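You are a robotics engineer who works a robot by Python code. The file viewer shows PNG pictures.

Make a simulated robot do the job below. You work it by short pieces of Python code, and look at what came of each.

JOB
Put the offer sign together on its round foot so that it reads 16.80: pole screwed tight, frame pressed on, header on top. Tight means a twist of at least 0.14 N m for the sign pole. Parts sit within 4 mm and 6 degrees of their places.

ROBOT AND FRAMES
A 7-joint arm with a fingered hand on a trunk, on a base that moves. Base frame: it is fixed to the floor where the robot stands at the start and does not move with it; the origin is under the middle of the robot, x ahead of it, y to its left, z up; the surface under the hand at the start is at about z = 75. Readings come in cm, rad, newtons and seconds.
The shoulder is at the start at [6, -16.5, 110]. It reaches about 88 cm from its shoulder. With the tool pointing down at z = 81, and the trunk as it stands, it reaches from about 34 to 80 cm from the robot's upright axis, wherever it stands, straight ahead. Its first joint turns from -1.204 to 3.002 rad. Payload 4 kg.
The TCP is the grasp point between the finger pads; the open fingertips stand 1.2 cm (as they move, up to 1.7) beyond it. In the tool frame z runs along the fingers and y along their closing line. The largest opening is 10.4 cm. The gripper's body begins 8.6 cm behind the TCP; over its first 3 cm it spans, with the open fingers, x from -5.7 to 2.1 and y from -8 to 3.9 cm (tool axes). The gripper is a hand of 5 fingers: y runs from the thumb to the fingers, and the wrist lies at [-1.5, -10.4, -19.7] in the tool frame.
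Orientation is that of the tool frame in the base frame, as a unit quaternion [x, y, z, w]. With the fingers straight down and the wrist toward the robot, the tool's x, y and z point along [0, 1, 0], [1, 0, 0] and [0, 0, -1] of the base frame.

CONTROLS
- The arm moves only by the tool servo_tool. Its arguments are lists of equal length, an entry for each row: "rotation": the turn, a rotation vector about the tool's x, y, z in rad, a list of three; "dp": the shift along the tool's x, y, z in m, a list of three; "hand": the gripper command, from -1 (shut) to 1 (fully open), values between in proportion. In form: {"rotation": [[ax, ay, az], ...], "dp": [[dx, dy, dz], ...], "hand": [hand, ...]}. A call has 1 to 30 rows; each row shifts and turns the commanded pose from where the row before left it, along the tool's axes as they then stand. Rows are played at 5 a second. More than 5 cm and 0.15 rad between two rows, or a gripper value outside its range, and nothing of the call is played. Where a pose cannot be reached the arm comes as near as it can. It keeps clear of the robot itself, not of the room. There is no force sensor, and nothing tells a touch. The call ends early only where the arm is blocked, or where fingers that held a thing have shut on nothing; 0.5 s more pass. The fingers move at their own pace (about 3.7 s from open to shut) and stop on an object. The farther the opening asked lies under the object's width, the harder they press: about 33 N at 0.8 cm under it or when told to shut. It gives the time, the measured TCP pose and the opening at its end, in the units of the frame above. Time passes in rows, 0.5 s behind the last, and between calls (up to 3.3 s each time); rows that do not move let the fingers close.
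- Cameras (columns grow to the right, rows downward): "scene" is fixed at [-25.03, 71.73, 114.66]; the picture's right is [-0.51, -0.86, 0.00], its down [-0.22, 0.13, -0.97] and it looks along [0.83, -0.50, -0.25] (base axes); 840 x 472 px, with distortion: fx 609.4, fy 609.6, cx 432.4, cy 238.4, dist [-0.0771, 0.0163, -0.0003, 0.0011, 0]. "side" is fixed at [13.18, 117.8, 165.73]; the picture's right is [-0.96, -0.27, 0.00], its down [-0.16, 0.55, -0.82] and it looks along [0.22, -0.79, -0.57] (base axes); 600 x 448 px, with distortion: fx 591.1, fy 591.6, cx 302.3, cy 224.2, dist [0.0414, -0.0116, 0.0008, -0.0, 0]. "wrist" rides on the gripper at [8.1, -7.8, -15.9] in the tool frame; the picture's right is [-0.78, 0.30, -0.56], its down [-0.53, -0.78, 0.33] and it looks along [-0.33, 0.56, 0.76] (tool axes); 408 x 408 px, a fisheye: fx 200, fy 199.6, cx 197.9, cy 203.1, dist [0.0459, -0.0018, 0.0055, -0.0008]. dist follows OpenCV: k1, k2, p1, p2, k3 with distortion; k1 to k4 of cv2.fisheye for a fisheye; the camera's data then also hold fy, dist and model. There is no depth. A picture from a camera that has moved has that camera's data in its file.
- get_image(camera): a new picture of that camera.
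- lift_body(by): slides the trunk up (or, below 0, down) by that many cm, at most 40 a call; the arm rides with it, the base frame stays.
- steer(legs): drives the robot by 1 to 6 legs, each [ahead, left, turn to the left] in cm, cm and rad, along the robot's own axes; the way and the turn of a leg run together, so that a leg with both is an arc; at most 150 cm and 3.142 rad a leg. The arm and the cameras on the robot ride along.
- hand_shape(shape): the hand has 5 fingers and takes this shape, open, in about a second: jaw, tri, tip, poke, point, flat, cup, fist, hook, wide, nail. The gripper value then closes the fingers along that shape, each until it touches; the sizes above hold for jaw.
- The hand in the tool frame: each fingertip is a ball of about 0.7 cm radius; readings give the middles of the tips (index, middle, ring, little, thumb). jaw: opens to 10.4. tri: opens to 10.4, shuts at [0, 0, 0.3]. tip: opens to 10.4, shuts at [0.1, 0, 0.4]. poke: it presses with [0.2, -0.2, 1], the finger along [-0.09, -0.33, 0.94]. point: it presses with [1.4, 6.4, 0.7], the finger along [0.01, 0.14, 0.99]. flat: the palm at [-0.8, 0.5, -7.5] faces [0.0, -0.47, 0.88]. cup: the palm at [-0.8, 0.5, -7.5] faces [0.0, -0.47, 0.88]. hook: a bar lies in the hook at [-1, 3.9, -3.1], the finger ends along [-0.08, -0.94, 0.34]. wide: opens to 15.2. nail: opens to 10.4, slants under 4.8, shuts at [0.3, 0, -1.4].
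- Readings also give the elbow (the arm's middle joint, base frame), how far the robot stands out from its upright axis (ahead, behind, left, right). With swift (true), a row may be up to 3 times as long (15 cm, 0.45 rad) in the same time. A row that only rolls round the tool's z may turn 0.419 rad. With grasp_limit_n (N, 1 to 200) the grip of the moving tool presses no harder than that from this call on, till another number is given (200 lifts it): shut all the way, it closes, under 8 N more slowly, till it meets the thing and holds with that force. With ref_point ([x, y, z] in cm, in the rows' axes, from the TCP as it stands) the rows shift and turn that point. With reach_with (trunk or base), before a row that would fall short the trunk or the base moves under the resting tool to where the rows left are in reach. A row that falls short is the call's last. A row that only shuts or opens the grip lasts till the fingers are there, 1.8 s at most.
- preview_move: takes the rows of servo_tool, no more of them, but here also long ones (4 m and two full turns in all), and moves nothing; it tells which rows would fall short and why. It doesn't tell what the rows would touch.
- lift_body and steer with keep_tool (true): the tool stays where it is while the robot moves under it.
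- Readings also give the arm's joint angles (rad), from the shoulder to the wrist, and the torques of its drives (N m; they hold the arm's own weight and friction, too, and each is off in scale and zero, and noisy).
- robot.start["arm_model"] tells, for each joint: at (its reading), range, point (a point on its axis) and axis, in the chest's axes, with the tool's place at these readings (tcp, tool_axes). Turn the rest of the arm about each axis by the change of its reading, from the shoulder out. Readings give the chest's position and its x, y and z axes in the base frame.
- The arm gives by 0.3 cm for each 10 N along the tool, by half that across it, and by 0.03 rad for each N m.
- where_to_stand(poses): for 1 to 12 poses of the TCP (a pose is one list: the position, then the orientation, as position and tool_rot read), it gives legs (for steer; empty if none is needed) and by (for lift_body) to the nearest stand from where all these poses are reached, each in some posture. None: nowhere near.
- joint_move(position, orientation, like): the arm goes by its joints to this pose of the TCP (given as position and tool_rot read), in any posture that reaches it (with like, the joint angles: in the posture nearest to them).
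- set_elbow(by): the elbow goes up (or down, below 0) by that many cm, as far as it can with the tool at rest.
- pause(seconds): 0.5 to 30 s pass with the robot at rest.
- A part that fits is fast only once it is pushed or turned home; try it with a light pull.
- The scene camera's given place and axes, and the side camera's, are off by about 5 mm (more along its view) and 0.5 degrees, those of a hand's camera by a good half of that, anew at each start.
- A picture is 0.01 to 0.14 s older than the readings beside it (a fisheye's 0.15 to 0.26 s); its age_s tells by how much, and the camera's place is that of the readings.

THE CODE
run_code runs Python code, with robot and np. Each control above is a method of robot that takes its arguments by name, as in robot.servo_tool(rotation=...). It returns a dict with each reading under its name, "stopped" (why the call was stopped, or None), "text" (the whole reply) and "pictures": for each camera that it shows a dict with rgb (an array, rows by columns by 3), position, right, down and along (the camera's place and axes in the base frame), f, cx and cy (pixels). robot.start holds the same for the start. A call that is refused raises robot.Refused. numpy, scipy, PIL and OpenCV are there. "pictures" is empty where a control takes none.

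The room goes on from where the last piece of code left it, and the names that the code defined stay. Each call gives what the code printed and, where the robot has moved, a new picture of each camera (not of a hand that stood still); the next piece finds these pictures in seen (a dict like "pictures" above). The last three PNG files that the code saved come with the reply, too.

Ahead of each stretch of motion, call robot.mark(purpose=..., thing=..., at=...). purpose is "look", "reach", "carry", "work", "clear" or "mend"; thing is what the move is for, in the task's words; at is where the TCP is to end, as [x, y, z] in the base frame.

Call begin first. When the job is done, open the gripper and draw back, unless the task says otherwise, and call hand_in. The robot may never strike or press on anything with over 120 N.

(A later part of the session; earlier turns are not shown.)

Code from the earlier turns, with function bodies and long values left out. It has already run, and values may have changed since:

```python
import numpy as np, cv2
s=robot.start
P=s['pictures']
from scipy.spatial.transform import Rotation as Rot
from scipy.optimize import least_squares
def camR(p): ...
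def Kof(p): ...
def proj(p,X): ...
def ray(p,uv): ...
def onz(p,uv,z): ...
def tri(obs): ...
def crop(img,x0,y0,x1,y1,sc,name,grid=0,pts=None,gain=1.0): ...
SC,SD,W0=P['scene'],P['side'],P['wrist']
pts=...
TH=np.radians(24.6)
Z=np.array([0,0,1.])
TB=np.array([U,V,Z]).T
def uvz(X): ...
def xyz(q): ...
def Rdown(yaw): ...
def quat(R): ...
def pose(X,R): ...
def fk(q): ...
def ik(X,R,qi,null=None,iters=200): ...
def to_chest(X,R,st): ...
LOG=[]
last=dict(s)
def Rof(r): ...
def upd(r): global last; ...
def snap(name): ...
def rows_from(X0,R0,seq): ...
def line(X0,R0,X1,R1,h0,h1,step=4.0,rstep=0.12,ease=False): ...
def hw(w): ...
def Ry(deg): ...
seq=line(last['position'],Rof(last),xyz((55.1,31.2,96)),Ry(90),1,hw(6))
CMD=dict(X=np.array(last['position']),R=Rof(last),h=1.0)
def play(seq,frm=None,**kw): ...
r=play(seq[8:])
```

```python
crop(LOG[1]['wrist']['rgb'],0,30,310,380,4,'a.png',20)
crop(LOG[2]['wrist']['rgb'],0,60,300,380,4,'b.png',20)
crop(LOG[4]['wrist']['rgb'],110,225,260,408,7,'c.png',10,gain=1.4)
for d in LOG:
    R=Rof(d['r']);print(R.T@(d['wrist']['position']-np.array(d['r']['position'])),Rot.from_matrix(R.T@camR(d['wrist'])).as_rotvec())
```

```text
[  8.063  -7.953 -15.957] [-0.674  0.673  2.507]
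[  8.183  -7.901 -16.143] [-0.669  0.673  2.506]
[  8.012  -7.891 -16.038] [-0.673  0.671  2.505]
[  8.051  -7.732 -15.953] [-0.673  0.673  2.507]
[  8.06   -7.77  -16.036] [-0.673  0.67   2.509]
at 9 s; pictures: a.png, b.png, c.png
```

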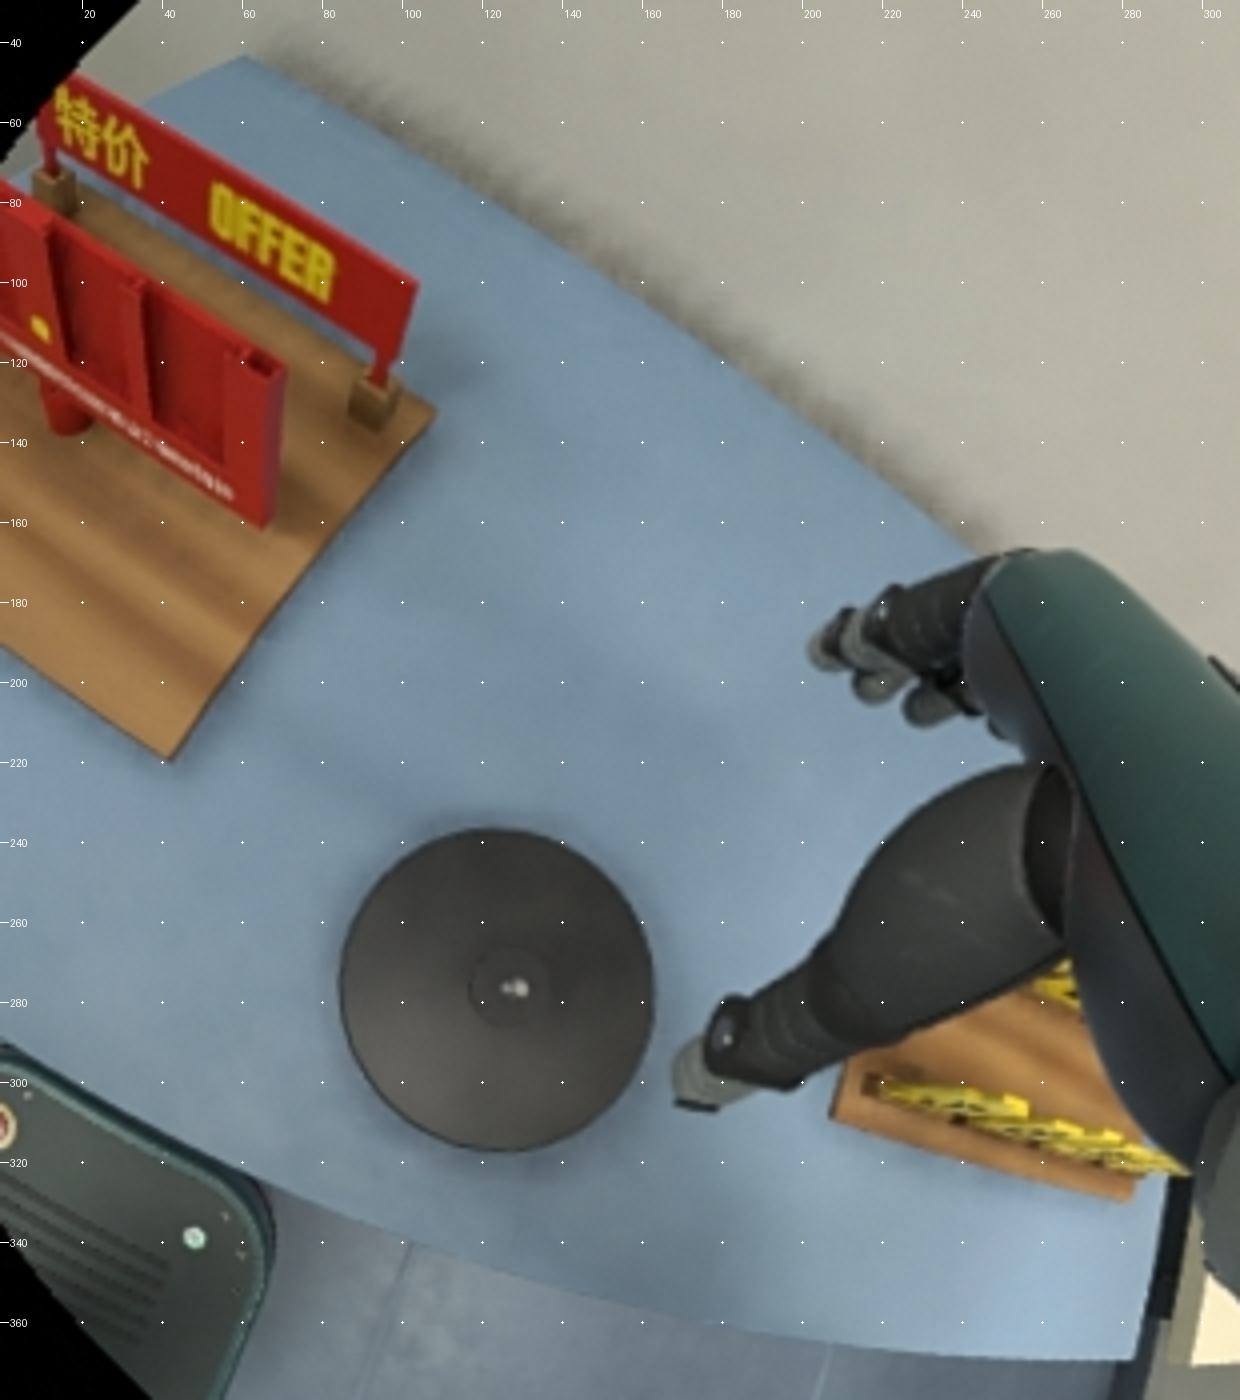

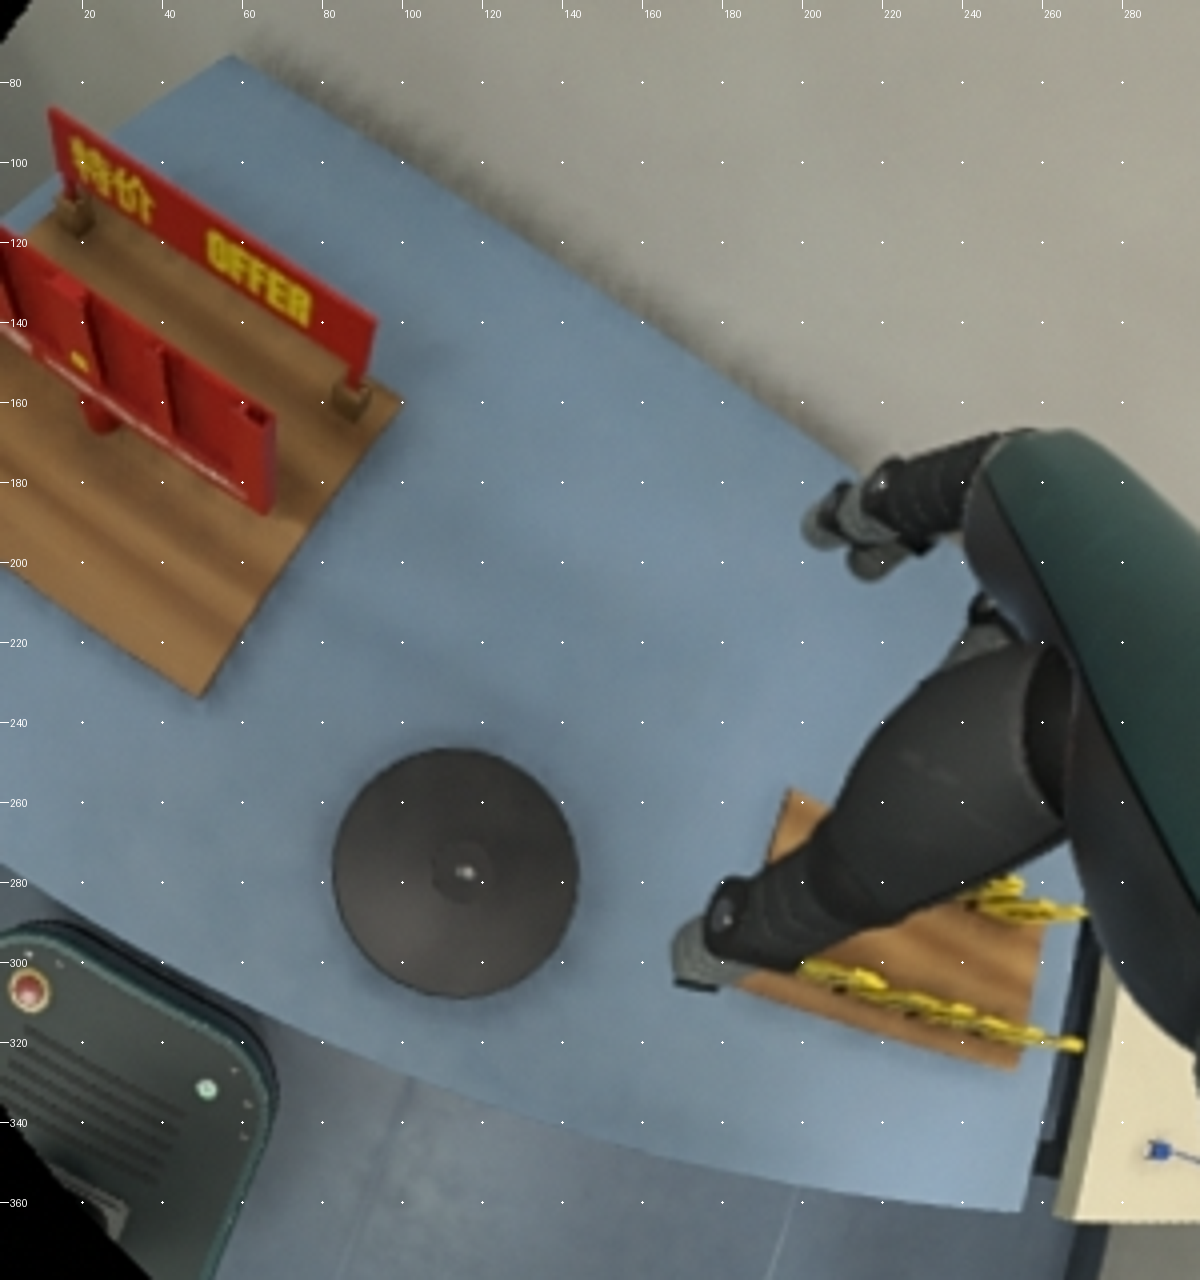

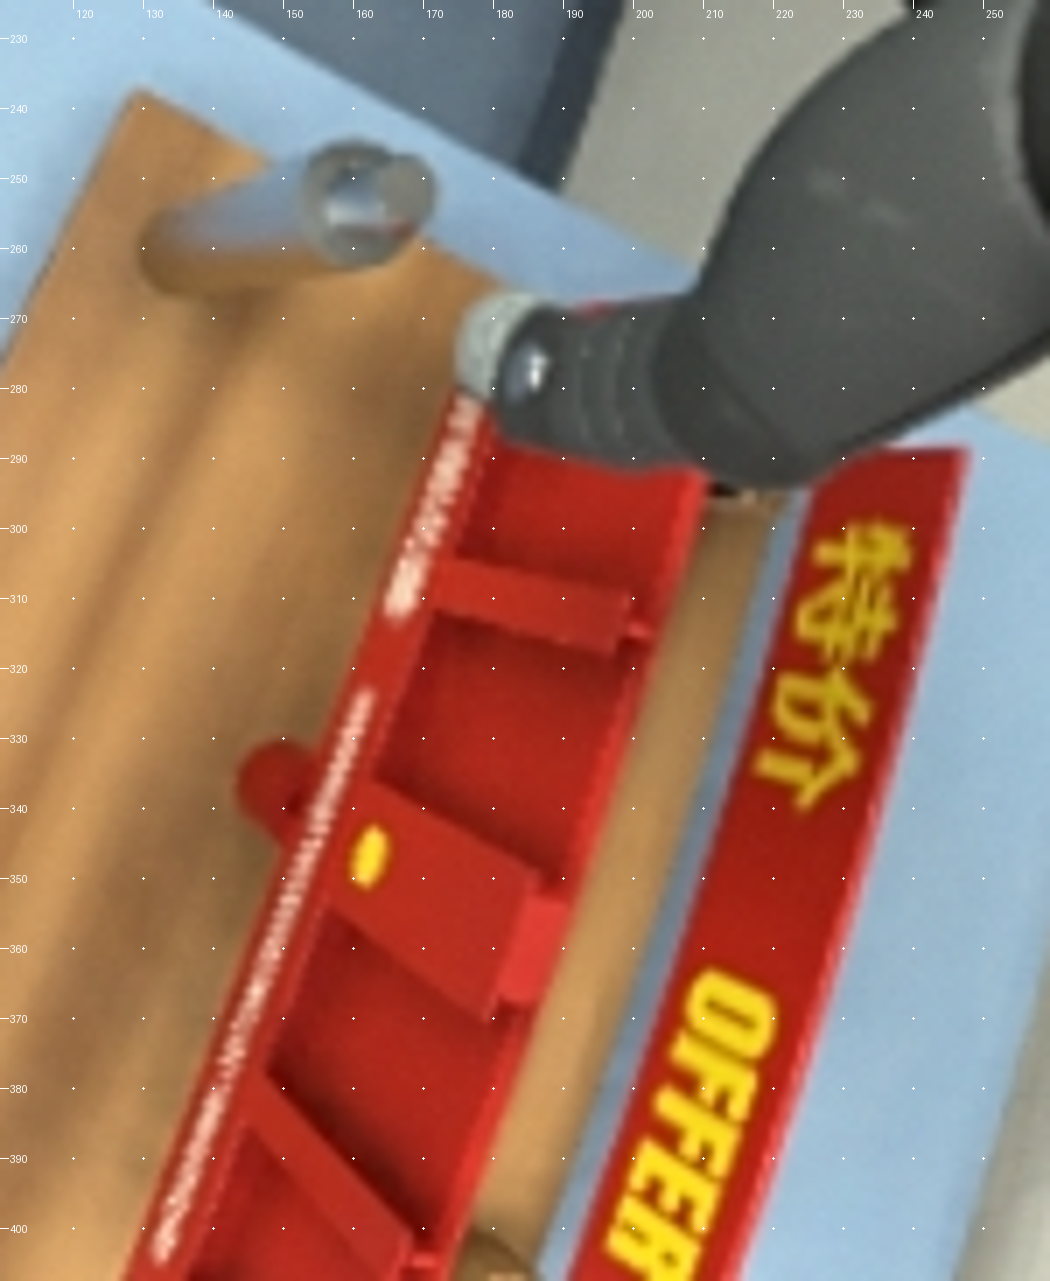

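```python
pts['bigboard_near_left'].update(w3=(101.2,163),w4=(129.2,237.2))
pts['bigboard_near_right'].update(w1=(41.8,219.8),w2=(49.6,234),w3=(127.3,300.3),w4=(62.3,393.5))
pts['bigboard_far_right']=dict(w1=(108.5,131.5),w2=(100.3,159.5))
pts['table_near_left']=dict(w3=(41.8,153),w4=(75.3,185),sd=(374.5,428.5))
pts['table_far_left']=dict(w1=(61,43.3),w2=(57.5,73),w3=(229,159),w4=(273,294.5),sc=(85.5,360.3))
pts['table_near_right'].update(w1=(282.7,369.2),w2=(254.6,362.3))
pts['pole_top'].update(w3=(133.3,139.3),w4=(167,251.7))
pts['header_top_left'].update(w2=(11.8,86.3),w3=(200,149.5),w4=(247.3,288.8))
pts['header_top_right'].update(w1=(103.7,100.5),w2=(93.7,140))
pts['dot']=dict(sc=(331,318.7),w1=(9.5,111.3),w2=(19.2,149.7),w3=(167,212.3),w4=(162.3,346.9))
pts['stud_top'].update(w1=(129.8,276.3),w2=(116.6,277.6),w3=(150.7,385.3))
pts['smallboard_near_left'].update(w1=(208.2,309))
pts['smallboard_near_right'].update(w1=(282.3,329.8),w2=(253.8,326.5))
pts['smallboard_far_left'].update(w2=(197.3,256.3))
pts['frame_bot_right_front']=dict(sc=(390.5,318),w1=(65,161.8),w2=(66,188.5))
def corr(p,x):
    q=dict(p);R=camR(p);q['position']=np.array(p['position'])+R@x[:3];R=R@Rot.from_rotvec(x[3:6]).as_matrix()
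    q['right'],q['down'],q['along']=R.T;return q
def mkcams(x):
    c=dict(sc=corr(SC,x[0:6]),sd=corr(SD,x[6:12]))
    for i in range(5): c['w'+(str(i) if i else '')]=corr(corr(LOG[i]['wrist'],x[12:18]),x[18+6*i:24+6*i])
    return c
names=list(pts)
c0=mkcams(np.zeros(48))
X0=np.array([tri([(c0[c],np.array(uv)) for c,uv in pts[k].items()])[0] for k in names])
def run(sp,sr):
    sig=np.r_[[.5,.5,.8,.009,.009,.009]*2,[.3,.3,.4,.005,.005,.005],[sp,sp,sp,sr,sr,sr]*5]
    def res(x):
        c=mkcams(x);X=x[48:].reshape(-1,3);o=[x[:48]/sig]
        for k,Xk in zip(names,X):
            for cn,uv in pts[k].items(): o.append((proj(c[cn],Xk)[0]-uv)/.35)
        return np.concatenate(o)
    return least_squares(res,np.r_[np.zeros(48),X0.ravel()],loss='soft_l1',f_scale=2,x_scale='jac')
for sp,sr in [(.06,.002),(.01,.0002)]:
    sol=run(sp,sr);print(sol.cost,len(sol.fun)-len(sol.x));print(sol.x[:48].reshape(-1,6)*[1,1,1,57.3,57.3,57.3])
c=mkcams(sol.x)
for k,X in zip(names,sol.x[48:].reshape(-1,3)): print(k,uvz(X),{cn:(proj(c[cn],X)[0]-uv).round(1).tolist() for cn,uv in pts[k].items()})
```

```text
35.47504679566734 96
[[ 0.292  0.032 -0.993 -0.005  0.084  0.24 ]
 [ 0.     0.11   0.208  0.072 -0.084 -0.415]
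 [ 0.073 -0.     0.016 -0.126 -0.528  0.224]
 [-0.011  0.015 -0.017  0.016 -0.019 -0.045]
 [ 0.01   0.057  0.094 -0.014  0.045 -0.029]
 [-0.038 -0.052 -0.025  0.12  -0.114  0.011]
 [ 0.047  0.006  0.003  0.048  0.041 -0.051]
 [-0.004 -0.025 -0.037 -0.27  -0.026  0.19 ]]
71.70611328998498 96
[[ 0.548  0.102 -1.288  0.031 -0.102  0.217]
 [ 0.217  0.087 -0.146  0.058 -0.167 -0.55 ]
 [ 0.066  0.041 -0.043  0.094 -0.624  0.173]
 [-0.001  0.002 -0.    -0.002 -0.    -0.001]
 [ 0.007  0.009  0.007 -0.01   0.011 -0.005]
 [-0.01  -0.009 -0.006  0.012 -0.018  0.004]
 [ 0.007 -0.002  0.002  0.004  0.006 -0.001]
 [-0.004 -0.    -0.003 -0.003 -0.002  0.004]]
bigboard_near_left [52.005 34.564 75.805] {'sc': [0.0, 0.1], 'sd': [0.3, -0.1], 'w3': [0.6, -0.3], 'w4': [-0.1, 0.2]}
bigboard_far_left [76.051 34.774 75.78 ] {'sc': [-0.1, 0.1], 'sd': [0.0, -0.1]}
bigboard_near_right [52.328  3.635 75.598] {'sc': [0.2, 0.1], 'sd': [-0.2, 0.2], 'w1': [0.5, -0.1], 'w2': [-0.7, -0.7], 'w3': [0.2, -0.2], 'w4': [-2.2, 0.2]}
smallboard_near_left [ 51.213 -34.221  75.37 ] {'sc': [-0.1, 0.1], 'sd': [0.0, -0.0], 'w': [-0.0, -0.1], 'w1': [0.1, 0.1]}
smallboard_far_left [ 66.154 -34.111  75.397] {'sc': [0.1, -0.2], 'sd': [0.0, 0.2], 'w': [-0.0, 0.1], 'w2': [0.1, -0.2]}
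smallboard_near_right [ 51.545 -64.104  75.337] {'sc': [-0.0, 0.1], 'sd': [0.0, -0.1], 'w1': [0.3, -0.0], 'w2': [-0.3, 0.0]}
stud_top [ 50.886 -14.605  78.431] {'sc': [0.1, 0.0], 'sd': [0.1, -0.2], 'w': [-0.1, 0.4], 'w1': [0.2, 0.4], 'w2': [-0.4, -0.7], 'w3': [0.7, -0.2]}
pole_top [55.002 31.09  90.083] {'sc': [0.0, 0.1], 'sd': [-0.1, -0.2], 'w3': [0.1, 0.3], 'w4': [0.0, -0.3]}
frame_top_left_front [62.524 32.672 89.143] {'sc': [0.1, -0.1], 'sd': [-0.0, 0.2]}
frame_top_right_front [62.687  5.684 88.935] {'sc': [-0.0, 0.0], 'sd': [0.0, -0.1]}
frame_bot_left_front [62.499 32.689 78.522] {'sc': [-0.0, 0.0], 'sd': [0.0, -0.0]}
header_top_left [72.898 32.765 86.594] {'sc': [0.5, 0.1], 'sd': [0.0, 0.4], 'w2': [-0.2, -0.3], 'w3': [0.6, -0.4], 'w4': [0.0, 0.2]}
header_top_right [73.086  5.788 86.654] {'sc': [-0.1, 0.1], 'sd': [0.1, -0.2], 'w1': [0.4, 0.6], 'w2': [-0.6, -0.8]}
table_near_right [ 38.953 -70.163  74.513] {'sc': [0.3, -0.3], 'sd': [-0.2, 0.4], 'w1': [0.1, 0.0], 'w2': [-0.1, -0.3]}
tab0 [ 63.734 -40.382  85.043] {'sc': [0.0, 0.2], 'sd': [-0.1, -0.3], 'w': [-0.1, -0.0]}
tab3 [ 53.745 -37.935  84.981] {'sc': [-0.1, -0.0], 'sd': [-0.1, -0.1], 'w': [-0.1, 0.1]}
tab6 [ 63.857 -56.782  85.05 ] {'sc': [-0.1, 0.1], 'sd': [0.2, 0.1], 'w': [0.2, -0.1]}
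tab8 [ 53.79  -46.577  84.996] {'sc': [-0.1, -0.1], 'w': [-0.0, 0.1]}
tab1 [ 53.922 -58.957  84.968] {'sc': [-0.0, 0.0], 'sd': [0.0, -0.0]}
bigboard_far_right [74.868  3.509 77.812] {'w1': [0.5, 0.2], 'w2': [-0.8, -0.2]}
table_near_left [37.851 38.111 74.567] {'w3': [-0.3, 0.1], 'w4': [0.2, -0.1], 'sd': [-0.1, -0.0]}
table_far_left [96.049 38.481 74.748] {'w1': [0.0, 0.6], 'w2': [-0.5, -0.1], 'w3': [-0.3, -0.1], 'w4': [0.1, 1.2], 'sc': [-0.2, -0.1]}
dot [62.519 19.223 82.939] {'sc': [-0.1, -0.2], 'w1': [0.4, 1.0], 'w2': [-0.4, -0.3], 'w3': [0.6, -0.2], 'w4': [-0.4, -0.2]}
frame_bot_right_front [62.76   5.746 78.503] {'sc': [-0.3, -0.2], 'w1': [0.4, 0.9], 'w2': [-0.8, -0.2]}
at 9 s; pictures: none, as the robot has not moved
```

```python
sol=run(.06,.002);CAL=sol.x[:18].copy()
def mount():
    t=[];Rs=[]
    for d in LOG:
        R=Rof(d['r']);t.append(R.T@(d['wrist']['position']-np.array(d['r']['position'])));Rs.append(R.T@camR(d['wrist']))
    return np.mean(t,0),Rot.from_matrix(Rs).mean().as_matrix()
def est(d=None):
    d=d or LOG[-1];t,Rm=mount()
    R2=camR(d['wrist'])@Rm.T;R=Rot.from_matrix([R2,Rof(d['r'])]).mean().as_matrix()
    X=(np.array(d['r']['position'])+d['wrist']['position']-R@t)/2
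    return X,R
def anchor():
    X,R=est();CMD.update(X=X,R=R)
for k,X in zip(names,sol.x[48:].reshape(-1,3)): print(k,uvz(X))
anchor();print(uvz(CMD['X']))
robot.mark(purpose='reach',thing='sign pole',at=xyz((55.0,31.0,86.4)).tolist())
r=play(line(CMD['X'],CMD['R'],xyz((55.0,31.02,86.4)),Ry(90),hw(6),hw(4.2),step=2.5,ease=True));d=snap('around pole')
crop(d['wrist']['rgb'],130,170,260,300,7,'a.png',10,gain=1.3)
crop(d['scene']['rgb'],255,280,355,430,7,'b.png',10,gain=1.3)
crop(d['side']['rgb'],235,320,315,420,8,'c.png',10,gain=1.3)
```

```text
bigboard_near_left [52.127 34.409 75.834]
bigboard_far_left [76.115 34.543 75.8  ]
bigboard_near_right [52.375  3.509 75.597]
smallboard_near_left [ 51.138 -34.331  75.349]
smallboard_far_left [ 66.065 -34.207  75.367]
smallboard_near_right [ 51.406 -64.212  75.304]
stud_top [ 50.879 -14.704  78.414]
pole_top [55.082 30.968 90.102]
frame_top_left_front [62.596 32.508 89.151]
frame_top_right_front [62.694  5.561 88.927]
frame_bot_left_front [62.584 32.512 78.546]
header_top_left [72.952 32.558 86.615]
header_top_right [73.077  5.605 86.623]
table_near_right [ 38.802 -70.242  74.491]
tab0 [ 63.621 -40.482  85.006]
tab3 [ 53.661 -38.016  84.95 ]
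tab6 [ 63.704 -56.868  85.014]
tab8 [ 53.687 -46.654  84.964]
tab1 [ 53.782 -59.036  84.927]
bigboard_far_right [75.587  3.59  76.738]
table_near_left [38.031 38.01  74.604]
table_far_left [96.112 38.162 74.734]
dot [62.577 19.055 82.937]
frame_bot_right_front [62.803  5.592 78.495]
[55.099 31.494 96.293]
t 11.6 stop None uvz [54.87 30.65 86.45] yaw 89.89 zaxis [ 0.002 -0.002 -1.   ] w 4.21
   err uvz [-0.13 -0.37  0.05] rot [-0.002 -0.002 -0.002] q [1.19, -0.045, -1.52, 1.19, 1.452, -0.894, -0.445] tau [16.54, -1.95, 10.29, 2.16, 0.26, 0.65, 0.09] chest z 122.04
snap 5 around pole
at 12 s; pictures: scene, wrist, side, a.png, b.png, c.png
```

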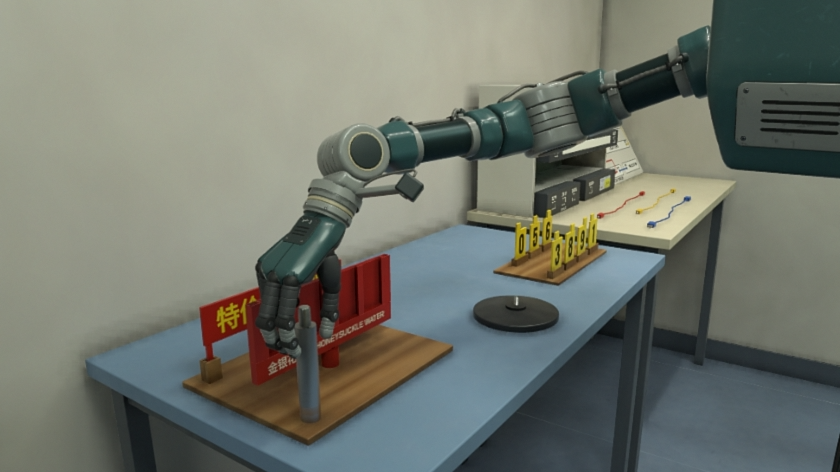

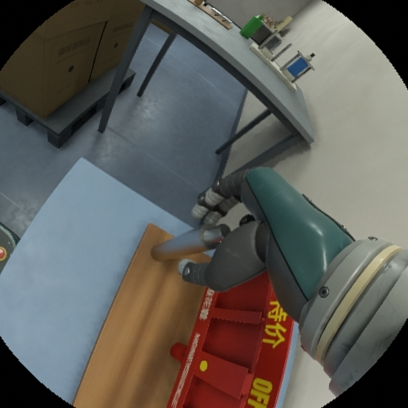

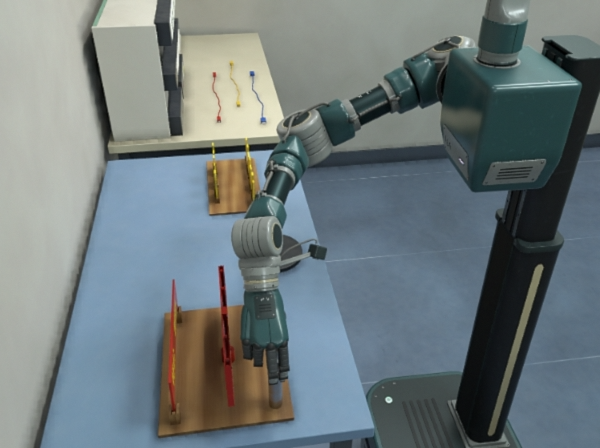

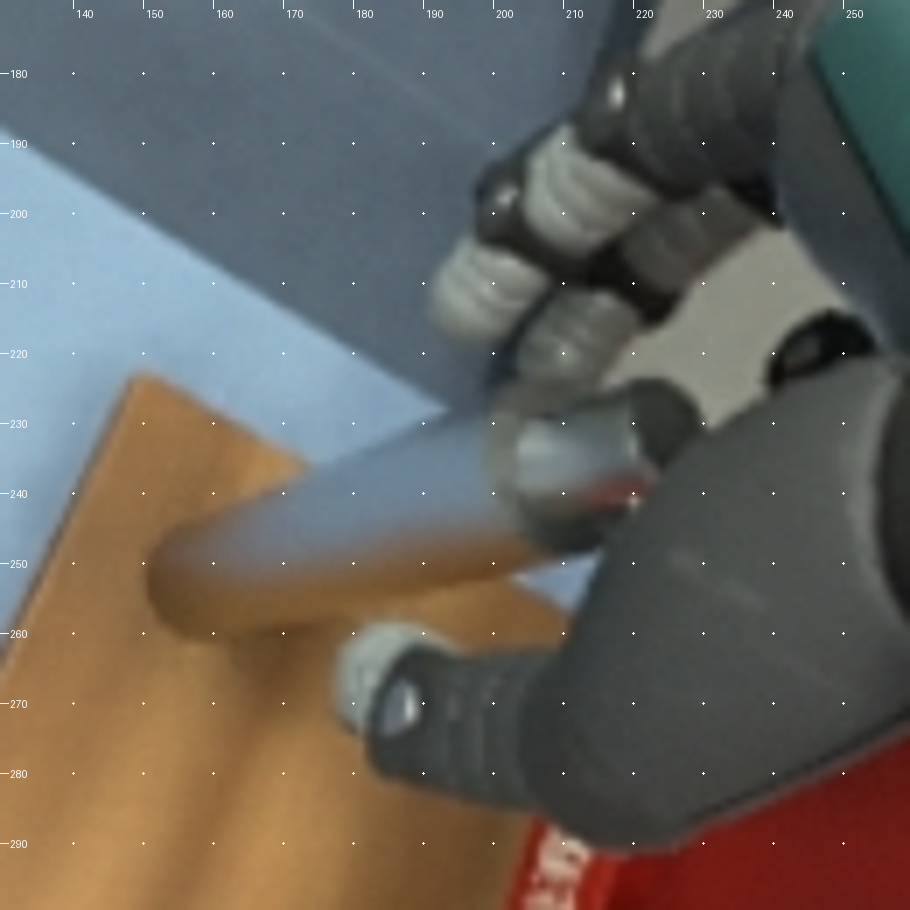

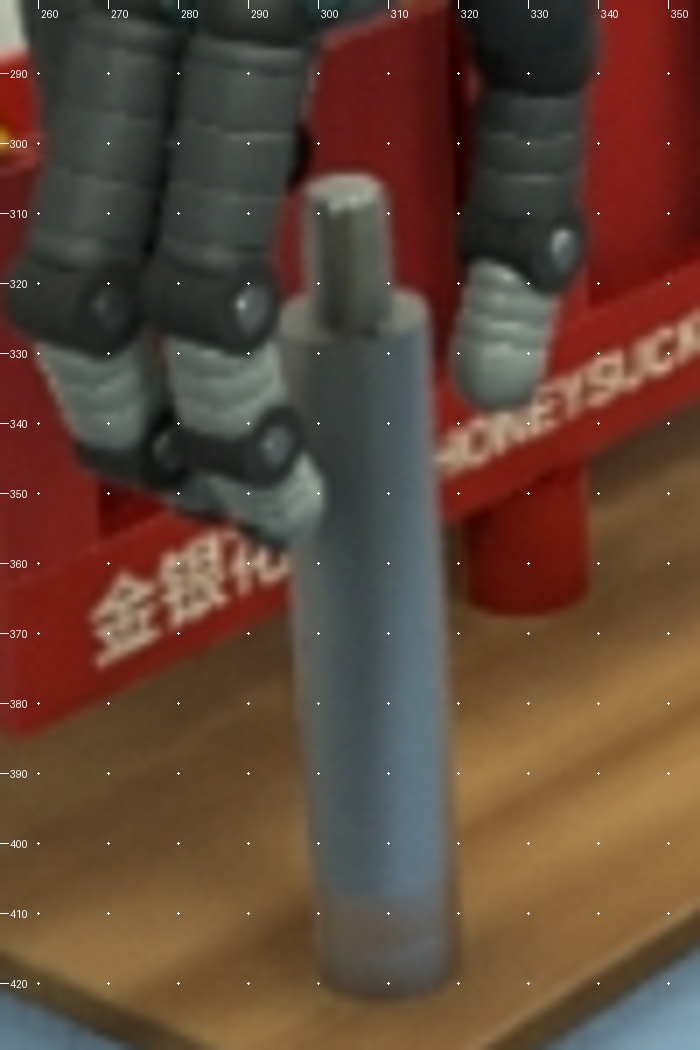

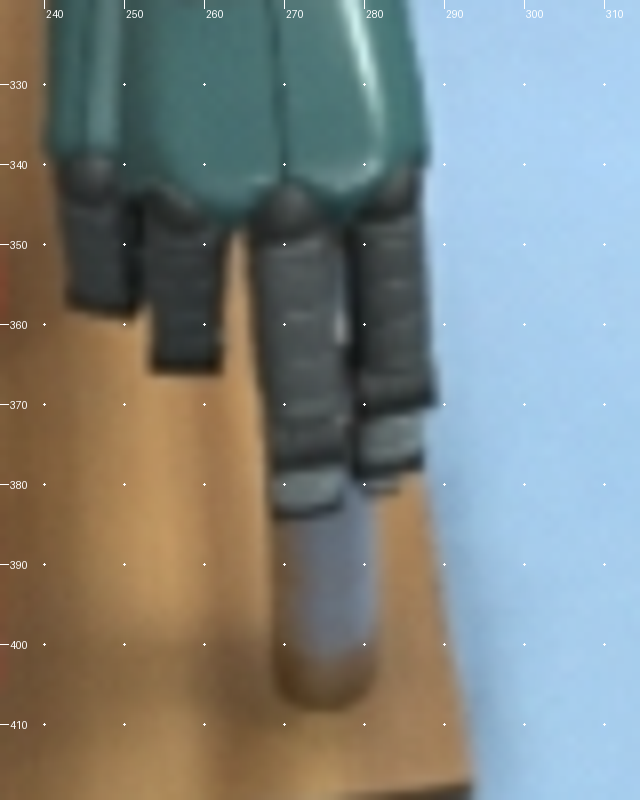

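```python
from scipy.ndimage import map_coordinates
def cam(d,name):
    return corr(d[name],{'scene':CAL[0:6],'side':CAL[6:12],'wrist':CAL[12:18]}[name])
def circ(c,r,R=np.eye(3),n=24,a0=0,a1=2*np.pi):
    a=np.linspace(a0,a1,n,endpoint=False)
    return np.array(c)+r*np.stack([np.cos(a),np.sin(a),0*a],1)@R.T
def cyl_sil(c,P0,P1,r,n=10):
    P0=np.array(P0);P1=np.array(P1);a=(P1-P0)/np.linalg.norm(P1-P0)
    w=np.array(c['position'])-P0;w-=a*(w@a);D=np.linalg.norm(w);w/=D;b=np.cross(a,w);cs=r/D;sn=np.sqrt(1-cs*cs)
    t=np.linspace(0,1,n)[:,None]
    return [P0+(P1-P0)*t+r*(cs*w+sg*sn*b) for sg in (1,-1)]
def polepts(c,B,a=Z):
    B=np.array(B)
    return np.vstack([circ(B,1.2),circ(B+12*a,1.2),circ(B+14.2*a,.6,n=12)]+cyl_sil(c,B,B+12*a,1.2)+cyl_sil(c,B+12*a,B+14.2*a,.6,4))
B=xyz((55.08,30.97,75.85))
c=cam(LOG[5],'wrist');crop(c['rgb'],130,170,260,300,7,'a.png',0,proj(c,polepts(c,B)),gain=1.3)
c=cam(LOG[0],'scene');crop(c['rgb'],275,290,345,430,7,'b.png',0,proj(c,polepts(c,B)),gain=1.3)
c=cam(LOG[0],'side');crop(c['rgb'],250,335,300,420,10,'c.png',0,proj(c,polepts(c,B)),gain=1.3)
print(uvz(est()[0]),last['fingertips'])
```

```text
[54.901 30.647 86.365] [[0.74, 2.81, 0.42], [-0.91, 2.79, 0.4], [-2.48, -0.62, -5.51], [-3.7, -0.78, -6.17], [-0.02, -2.92, 0.23]]
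at 12 s; pictures: a.png, b.png, c.png
```

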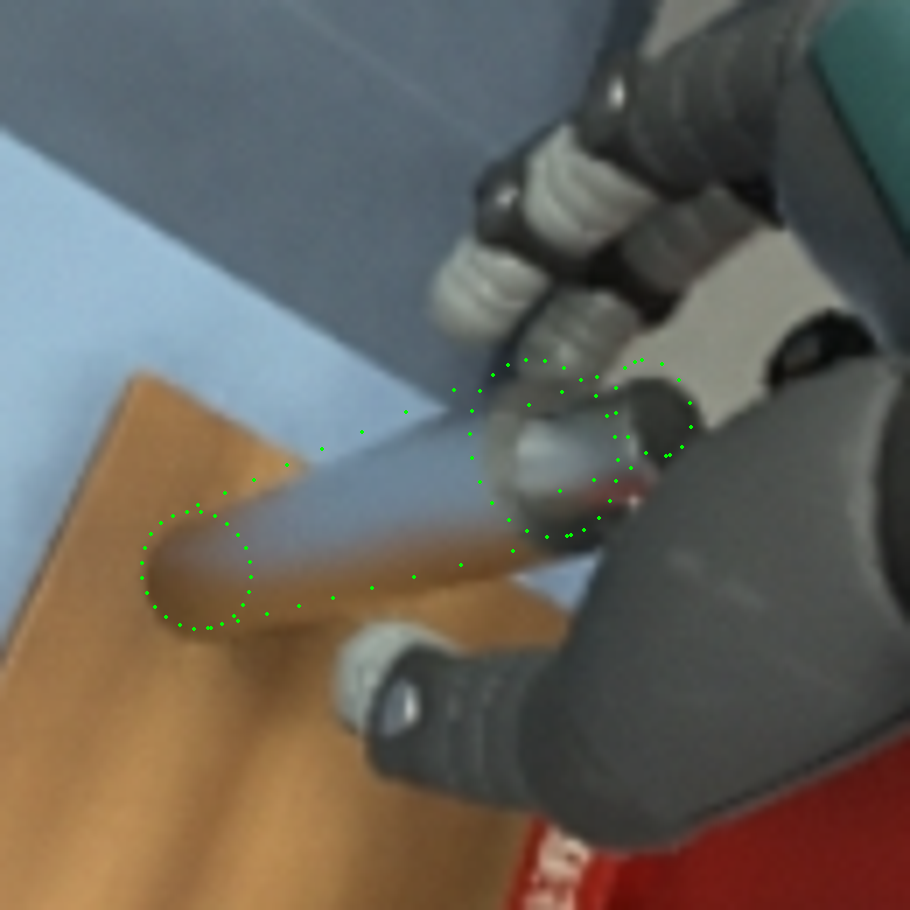

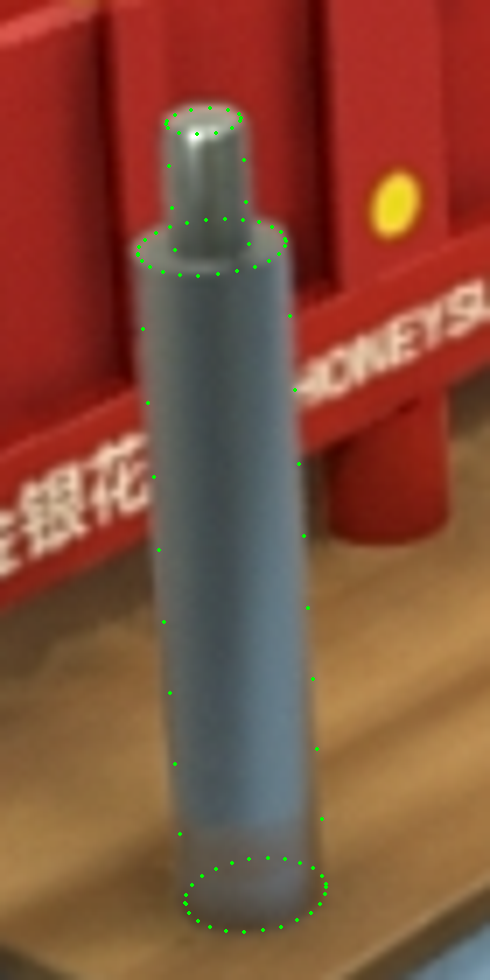

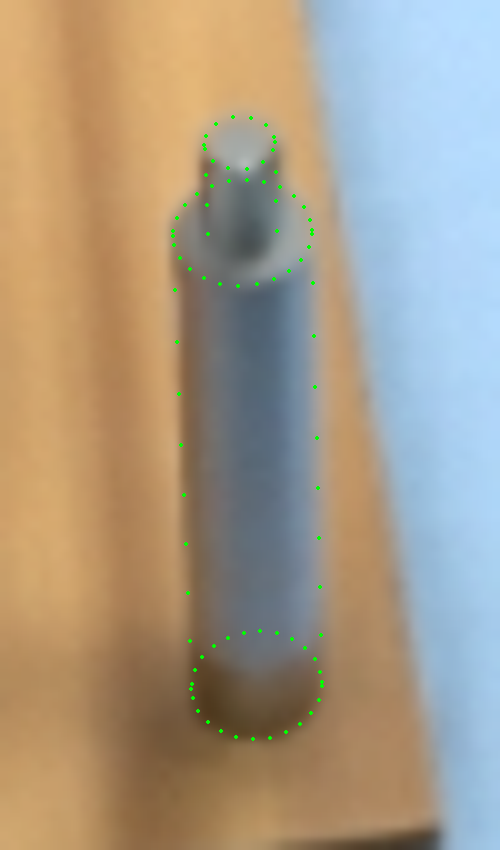

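```python
def wcam_tool(d):
    t,Rm=mount();p=dict(d['wrist']);p['position']=t;p['right'],p['down'],p['along']=Rm.T
    return corr(p,CAL[12:18])
def ballpts(c,X,r=.7,n=16):
    w=np.array(X)-c['position'];w/=np.linalg.norm(w);a=np.cross(w,[.3,.5,.8]);a/=np.linalg.norm(a)
    return circ(X,r,np.array([a,np.cross(w,a),w]).T,n)
d=LOG[5];ft=np.array(d['r']['fingertips'])[[0,1,4]]
c=wcam_tool(d);crop(c['rgb'],160,180,240,290,9,'a.png',0,proj(c,np.vstack([ballpts(c,f) for f in ft])),gain=1.3)
X,R=est(d)
c=cam(d,'scene');crop(c['rgb'],255,300,345,370,10,'b.png',0,proj(c,np.vstack([ballpts(c,X+R@f) for f in ft])),gain=1.3)
c=cam(d,'side');crop(c['rgb'],255,350,300,400,14,'c.png',0,proj(c,np.vstack([ballpts(c,X+R@f) for f in ft])),gain=1.3)
```

```text
at 12 s; pictures: a.png, b.png, c.png
```

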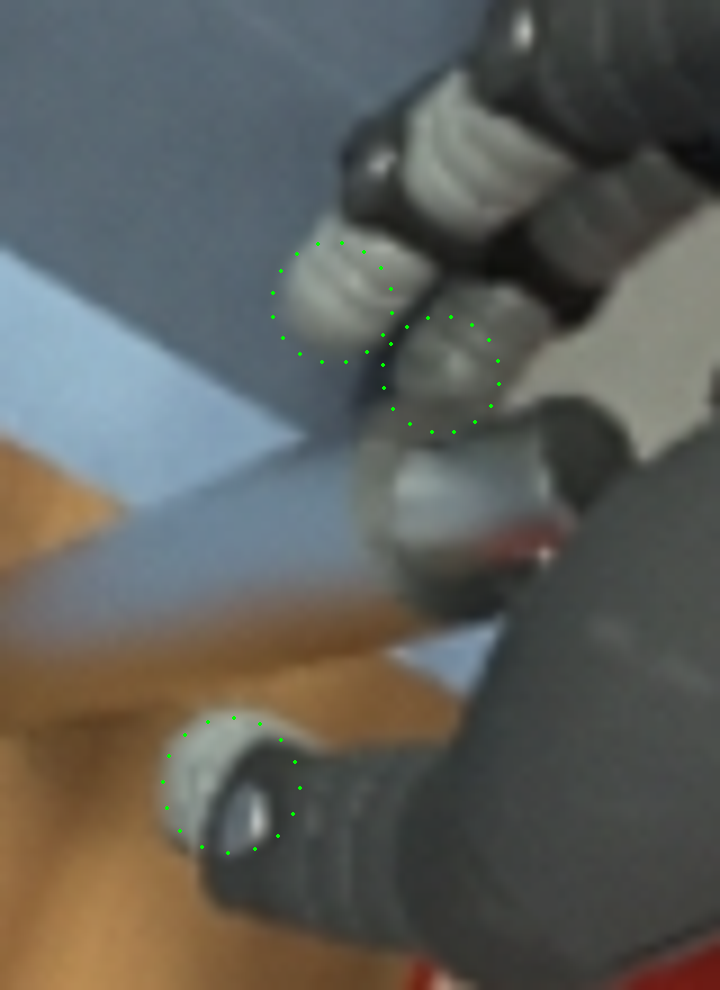

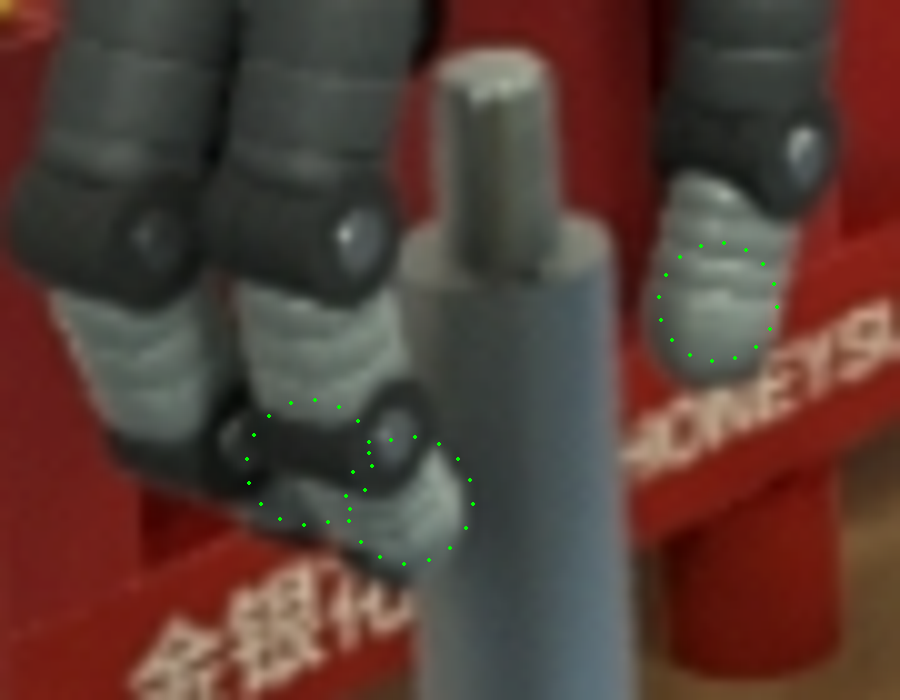

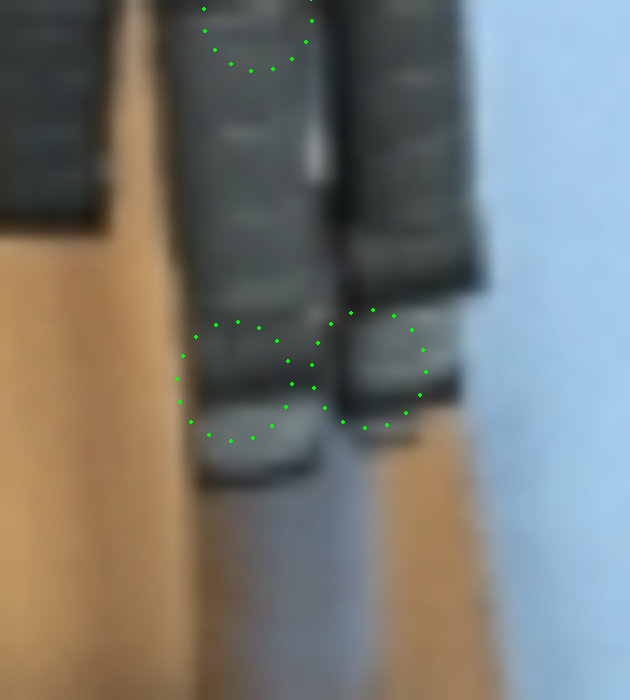

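```python
anchor()
X1=CMD['X']+xyz((.35,.13,0))
r=play([(X1,Ry(90),hw(4.2)),(X1,Ry(90),hw(3.4))]);d=snap('centred on pole')
print(uvz(est()[0]),last['fingertips'])
c=cam(d,'wrist');crop(c['rgb'],130,170,260,300,7,'a.png',0,proj(c,polepts(c,B)),gain=1.3)
c=wcam_tool(d);crop(c['rgb'],130,170,260,300,7,'b.png',0,proj(c,polepts(c,(0,0,est()[0][2]-75.85),-Z)),gain=1.3)
```

```text
t 12.7 stop None uvz [55.09 30.74 86.35] yaw 89.89 zaxis [ 0.002 -0.002 -1.   ] w 3.04
   err uvz [-0.17 -0.04 -0.02] rot [-0.002 -0.002 -0.002] q [1.189, -0.052, -1.517, 1.175, 1.457, -0.895, -0.457] tau [16.57, -1.89, 10.0, 1.77, 0.18, 0.74, 0.1] chest z 122.04
snap 6 centred on pole
[55.034 30.784 86.345] [[0.84, 2.32, 0.4], [-0.89, 2.42, 0.39], [-2.52, -0.71, -5.64], [-3.7, -0.78, -6.17], [-0.01, -2.41, 0.3]]
at 13 s; pictures: scene, wrist, side, a.png, b.png
```

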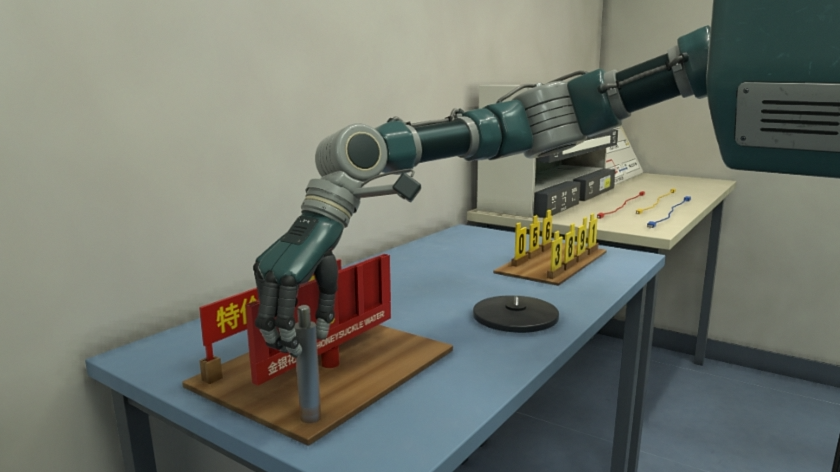

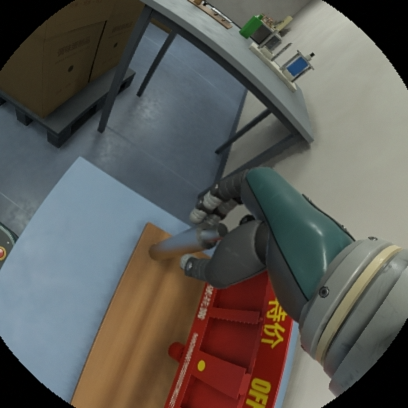

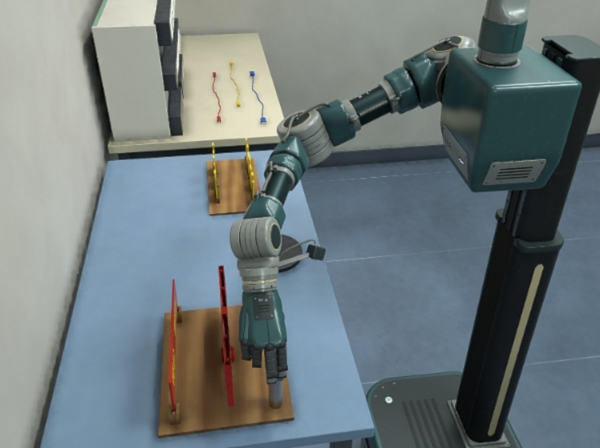

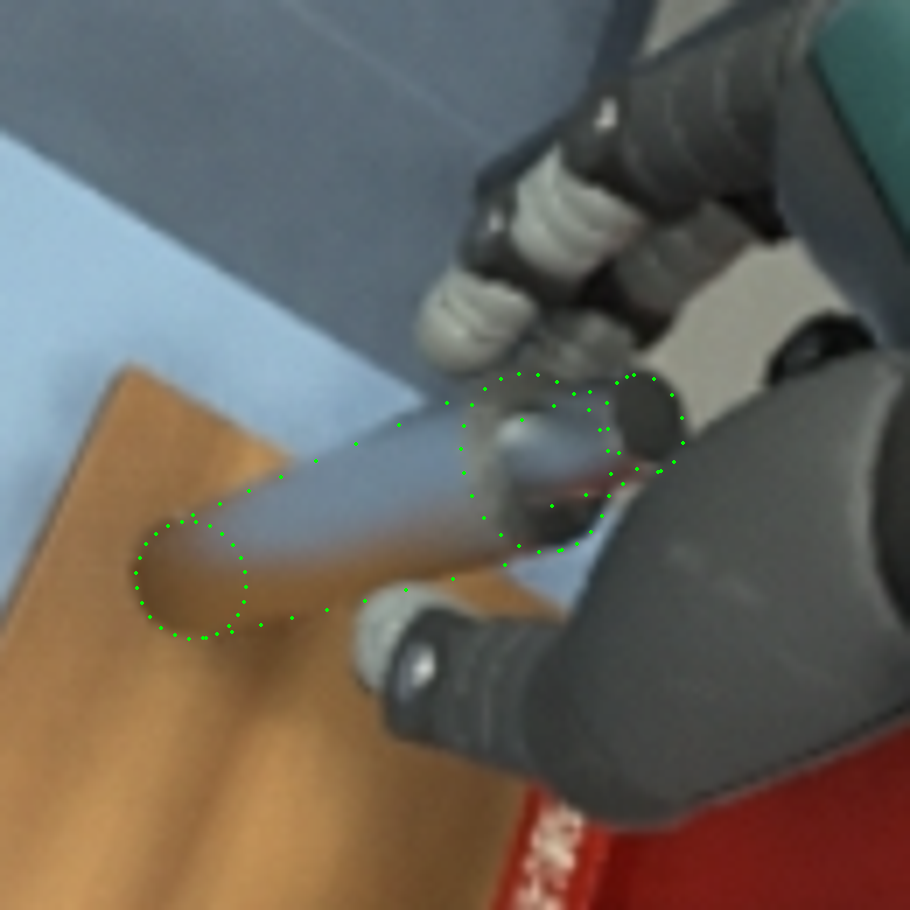

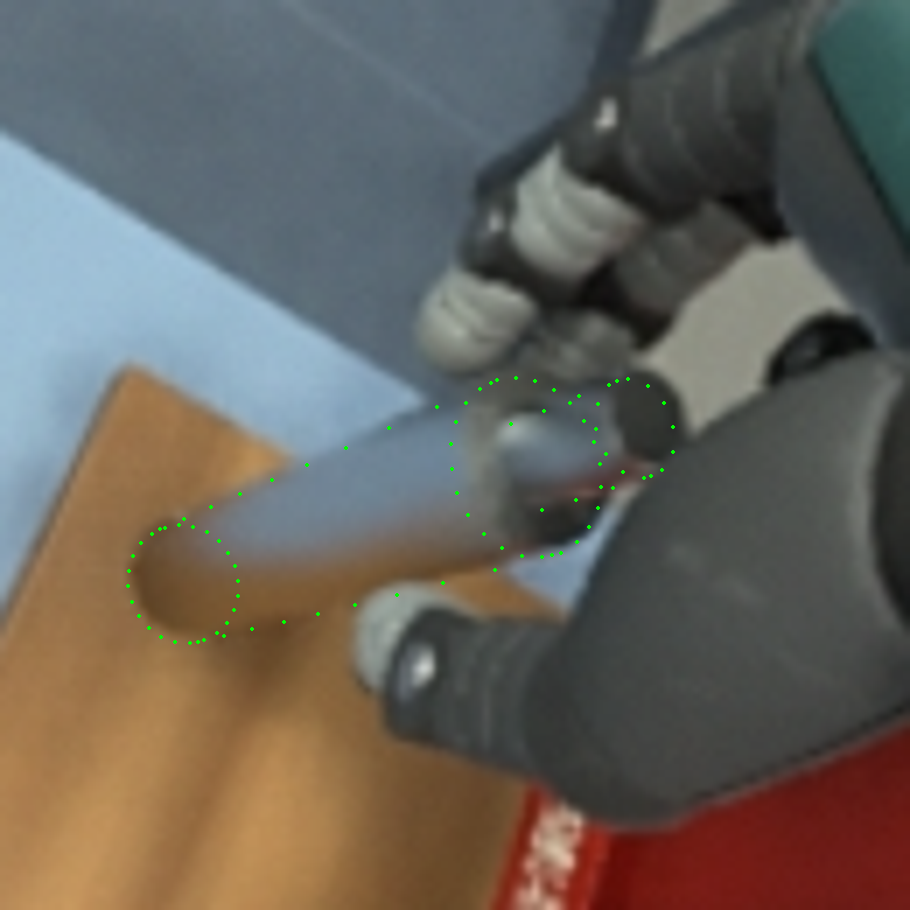

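```python
r=play([(CMD['X'],CMD['R'],-1)],grasp_limit_n=20);d=snap('pole gripped');print(last['fingertips'],r['text'])
c=wcam_tool(d);crop(c['rgb'],130,170,260,300,7,'a.png',0,proj(c,polepts(c,(0,0,10.5),-Z)),gain=1.3)
if 1.8<r['grip_width']<2.7:
    robot.mark(purpose='carry',thing='sign pole',at=xyz((50.88,-14.7,88.5)).tolist())
    r=play(line(CMD['X'],CMD['R'],CMD['X']+[0,0,5],CMD['R'],-1,-1,step=1.5,ease=True));d=snap('pole lifted');print(last['fingertips'])
    c=wcam_tool(d);crop(c['rgb'],130,170,260,300,7,'b.png',0,proj(c,polepts(c,(0,0,10.5),-Z)),gain=1.3)
    crop(d['scene']['rgb'],245,250,355,430,6,'c.png',10,gain=1.3)
```

```text
t 14.9 stop None uvz [55.08 30.75 86.34] yaw 89.89 zaxis [ 0.002 -0.002 -1.   ] w 1.7
   err uvz [-0.17 -0.02 -0.03] rot [-0.002 -0.002 -0.002] q [1.189, -0.052, -1.517, 1.175, 1.457, -0.895, -0.457] tau [16.65, -1.77, 10.08, 2.06, 0.2, 0.69, 0.09] chest z 122.04
snap 7 pole gripped
[[1.01, 1.51, 0.4], [-0.74, 1.34, 0.45], [-2.44, -0.58, -6.1], [-3.65, -0.87, -6.66], [0.02, -1.69, 0.36]] t: 14.9
position: [37.28, 50.89, 86.34]
tool_rot: [-0.212, 0.977, -0.001, 0.001]
grip_width: 1.7
shape: tri
fingertips: [[1.01, 1.51, 0.4], [-0.74, 1.34, 0.45], [-2.44, -0.58, -6.1], [-3.65, -0.87, -6.66], [0.02, -1.69, 0.36]]
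joint angles: [1.189, -0.052, -1.517, 1.175, 1.457, -0.895, -0.457]
joint torques: [16.65, -1.77, 10.08, 2.06, 0.2, 0.69, 0.09]
elbow: [43.46, 10.02, 109.8]
joints allow a turn about the tool's z of: [1.92, -0.698]
trunk travel left (down, up): [-71.5, 19.5]
robot x, y, heading: [4.29, 6.51, 0.416]
stands out: [55.3, 24.0, 32.5, 24.0]
chest position: [4.15, 6.73, 122.04]
chest axes: [[0.9155, 0.4023, -0.003], [-0.4023, 0.9155, 0.0002], [0.0028, 0.0011, 1.0]]
at 15 s; pictures: scene, wrist, side, a.png
```

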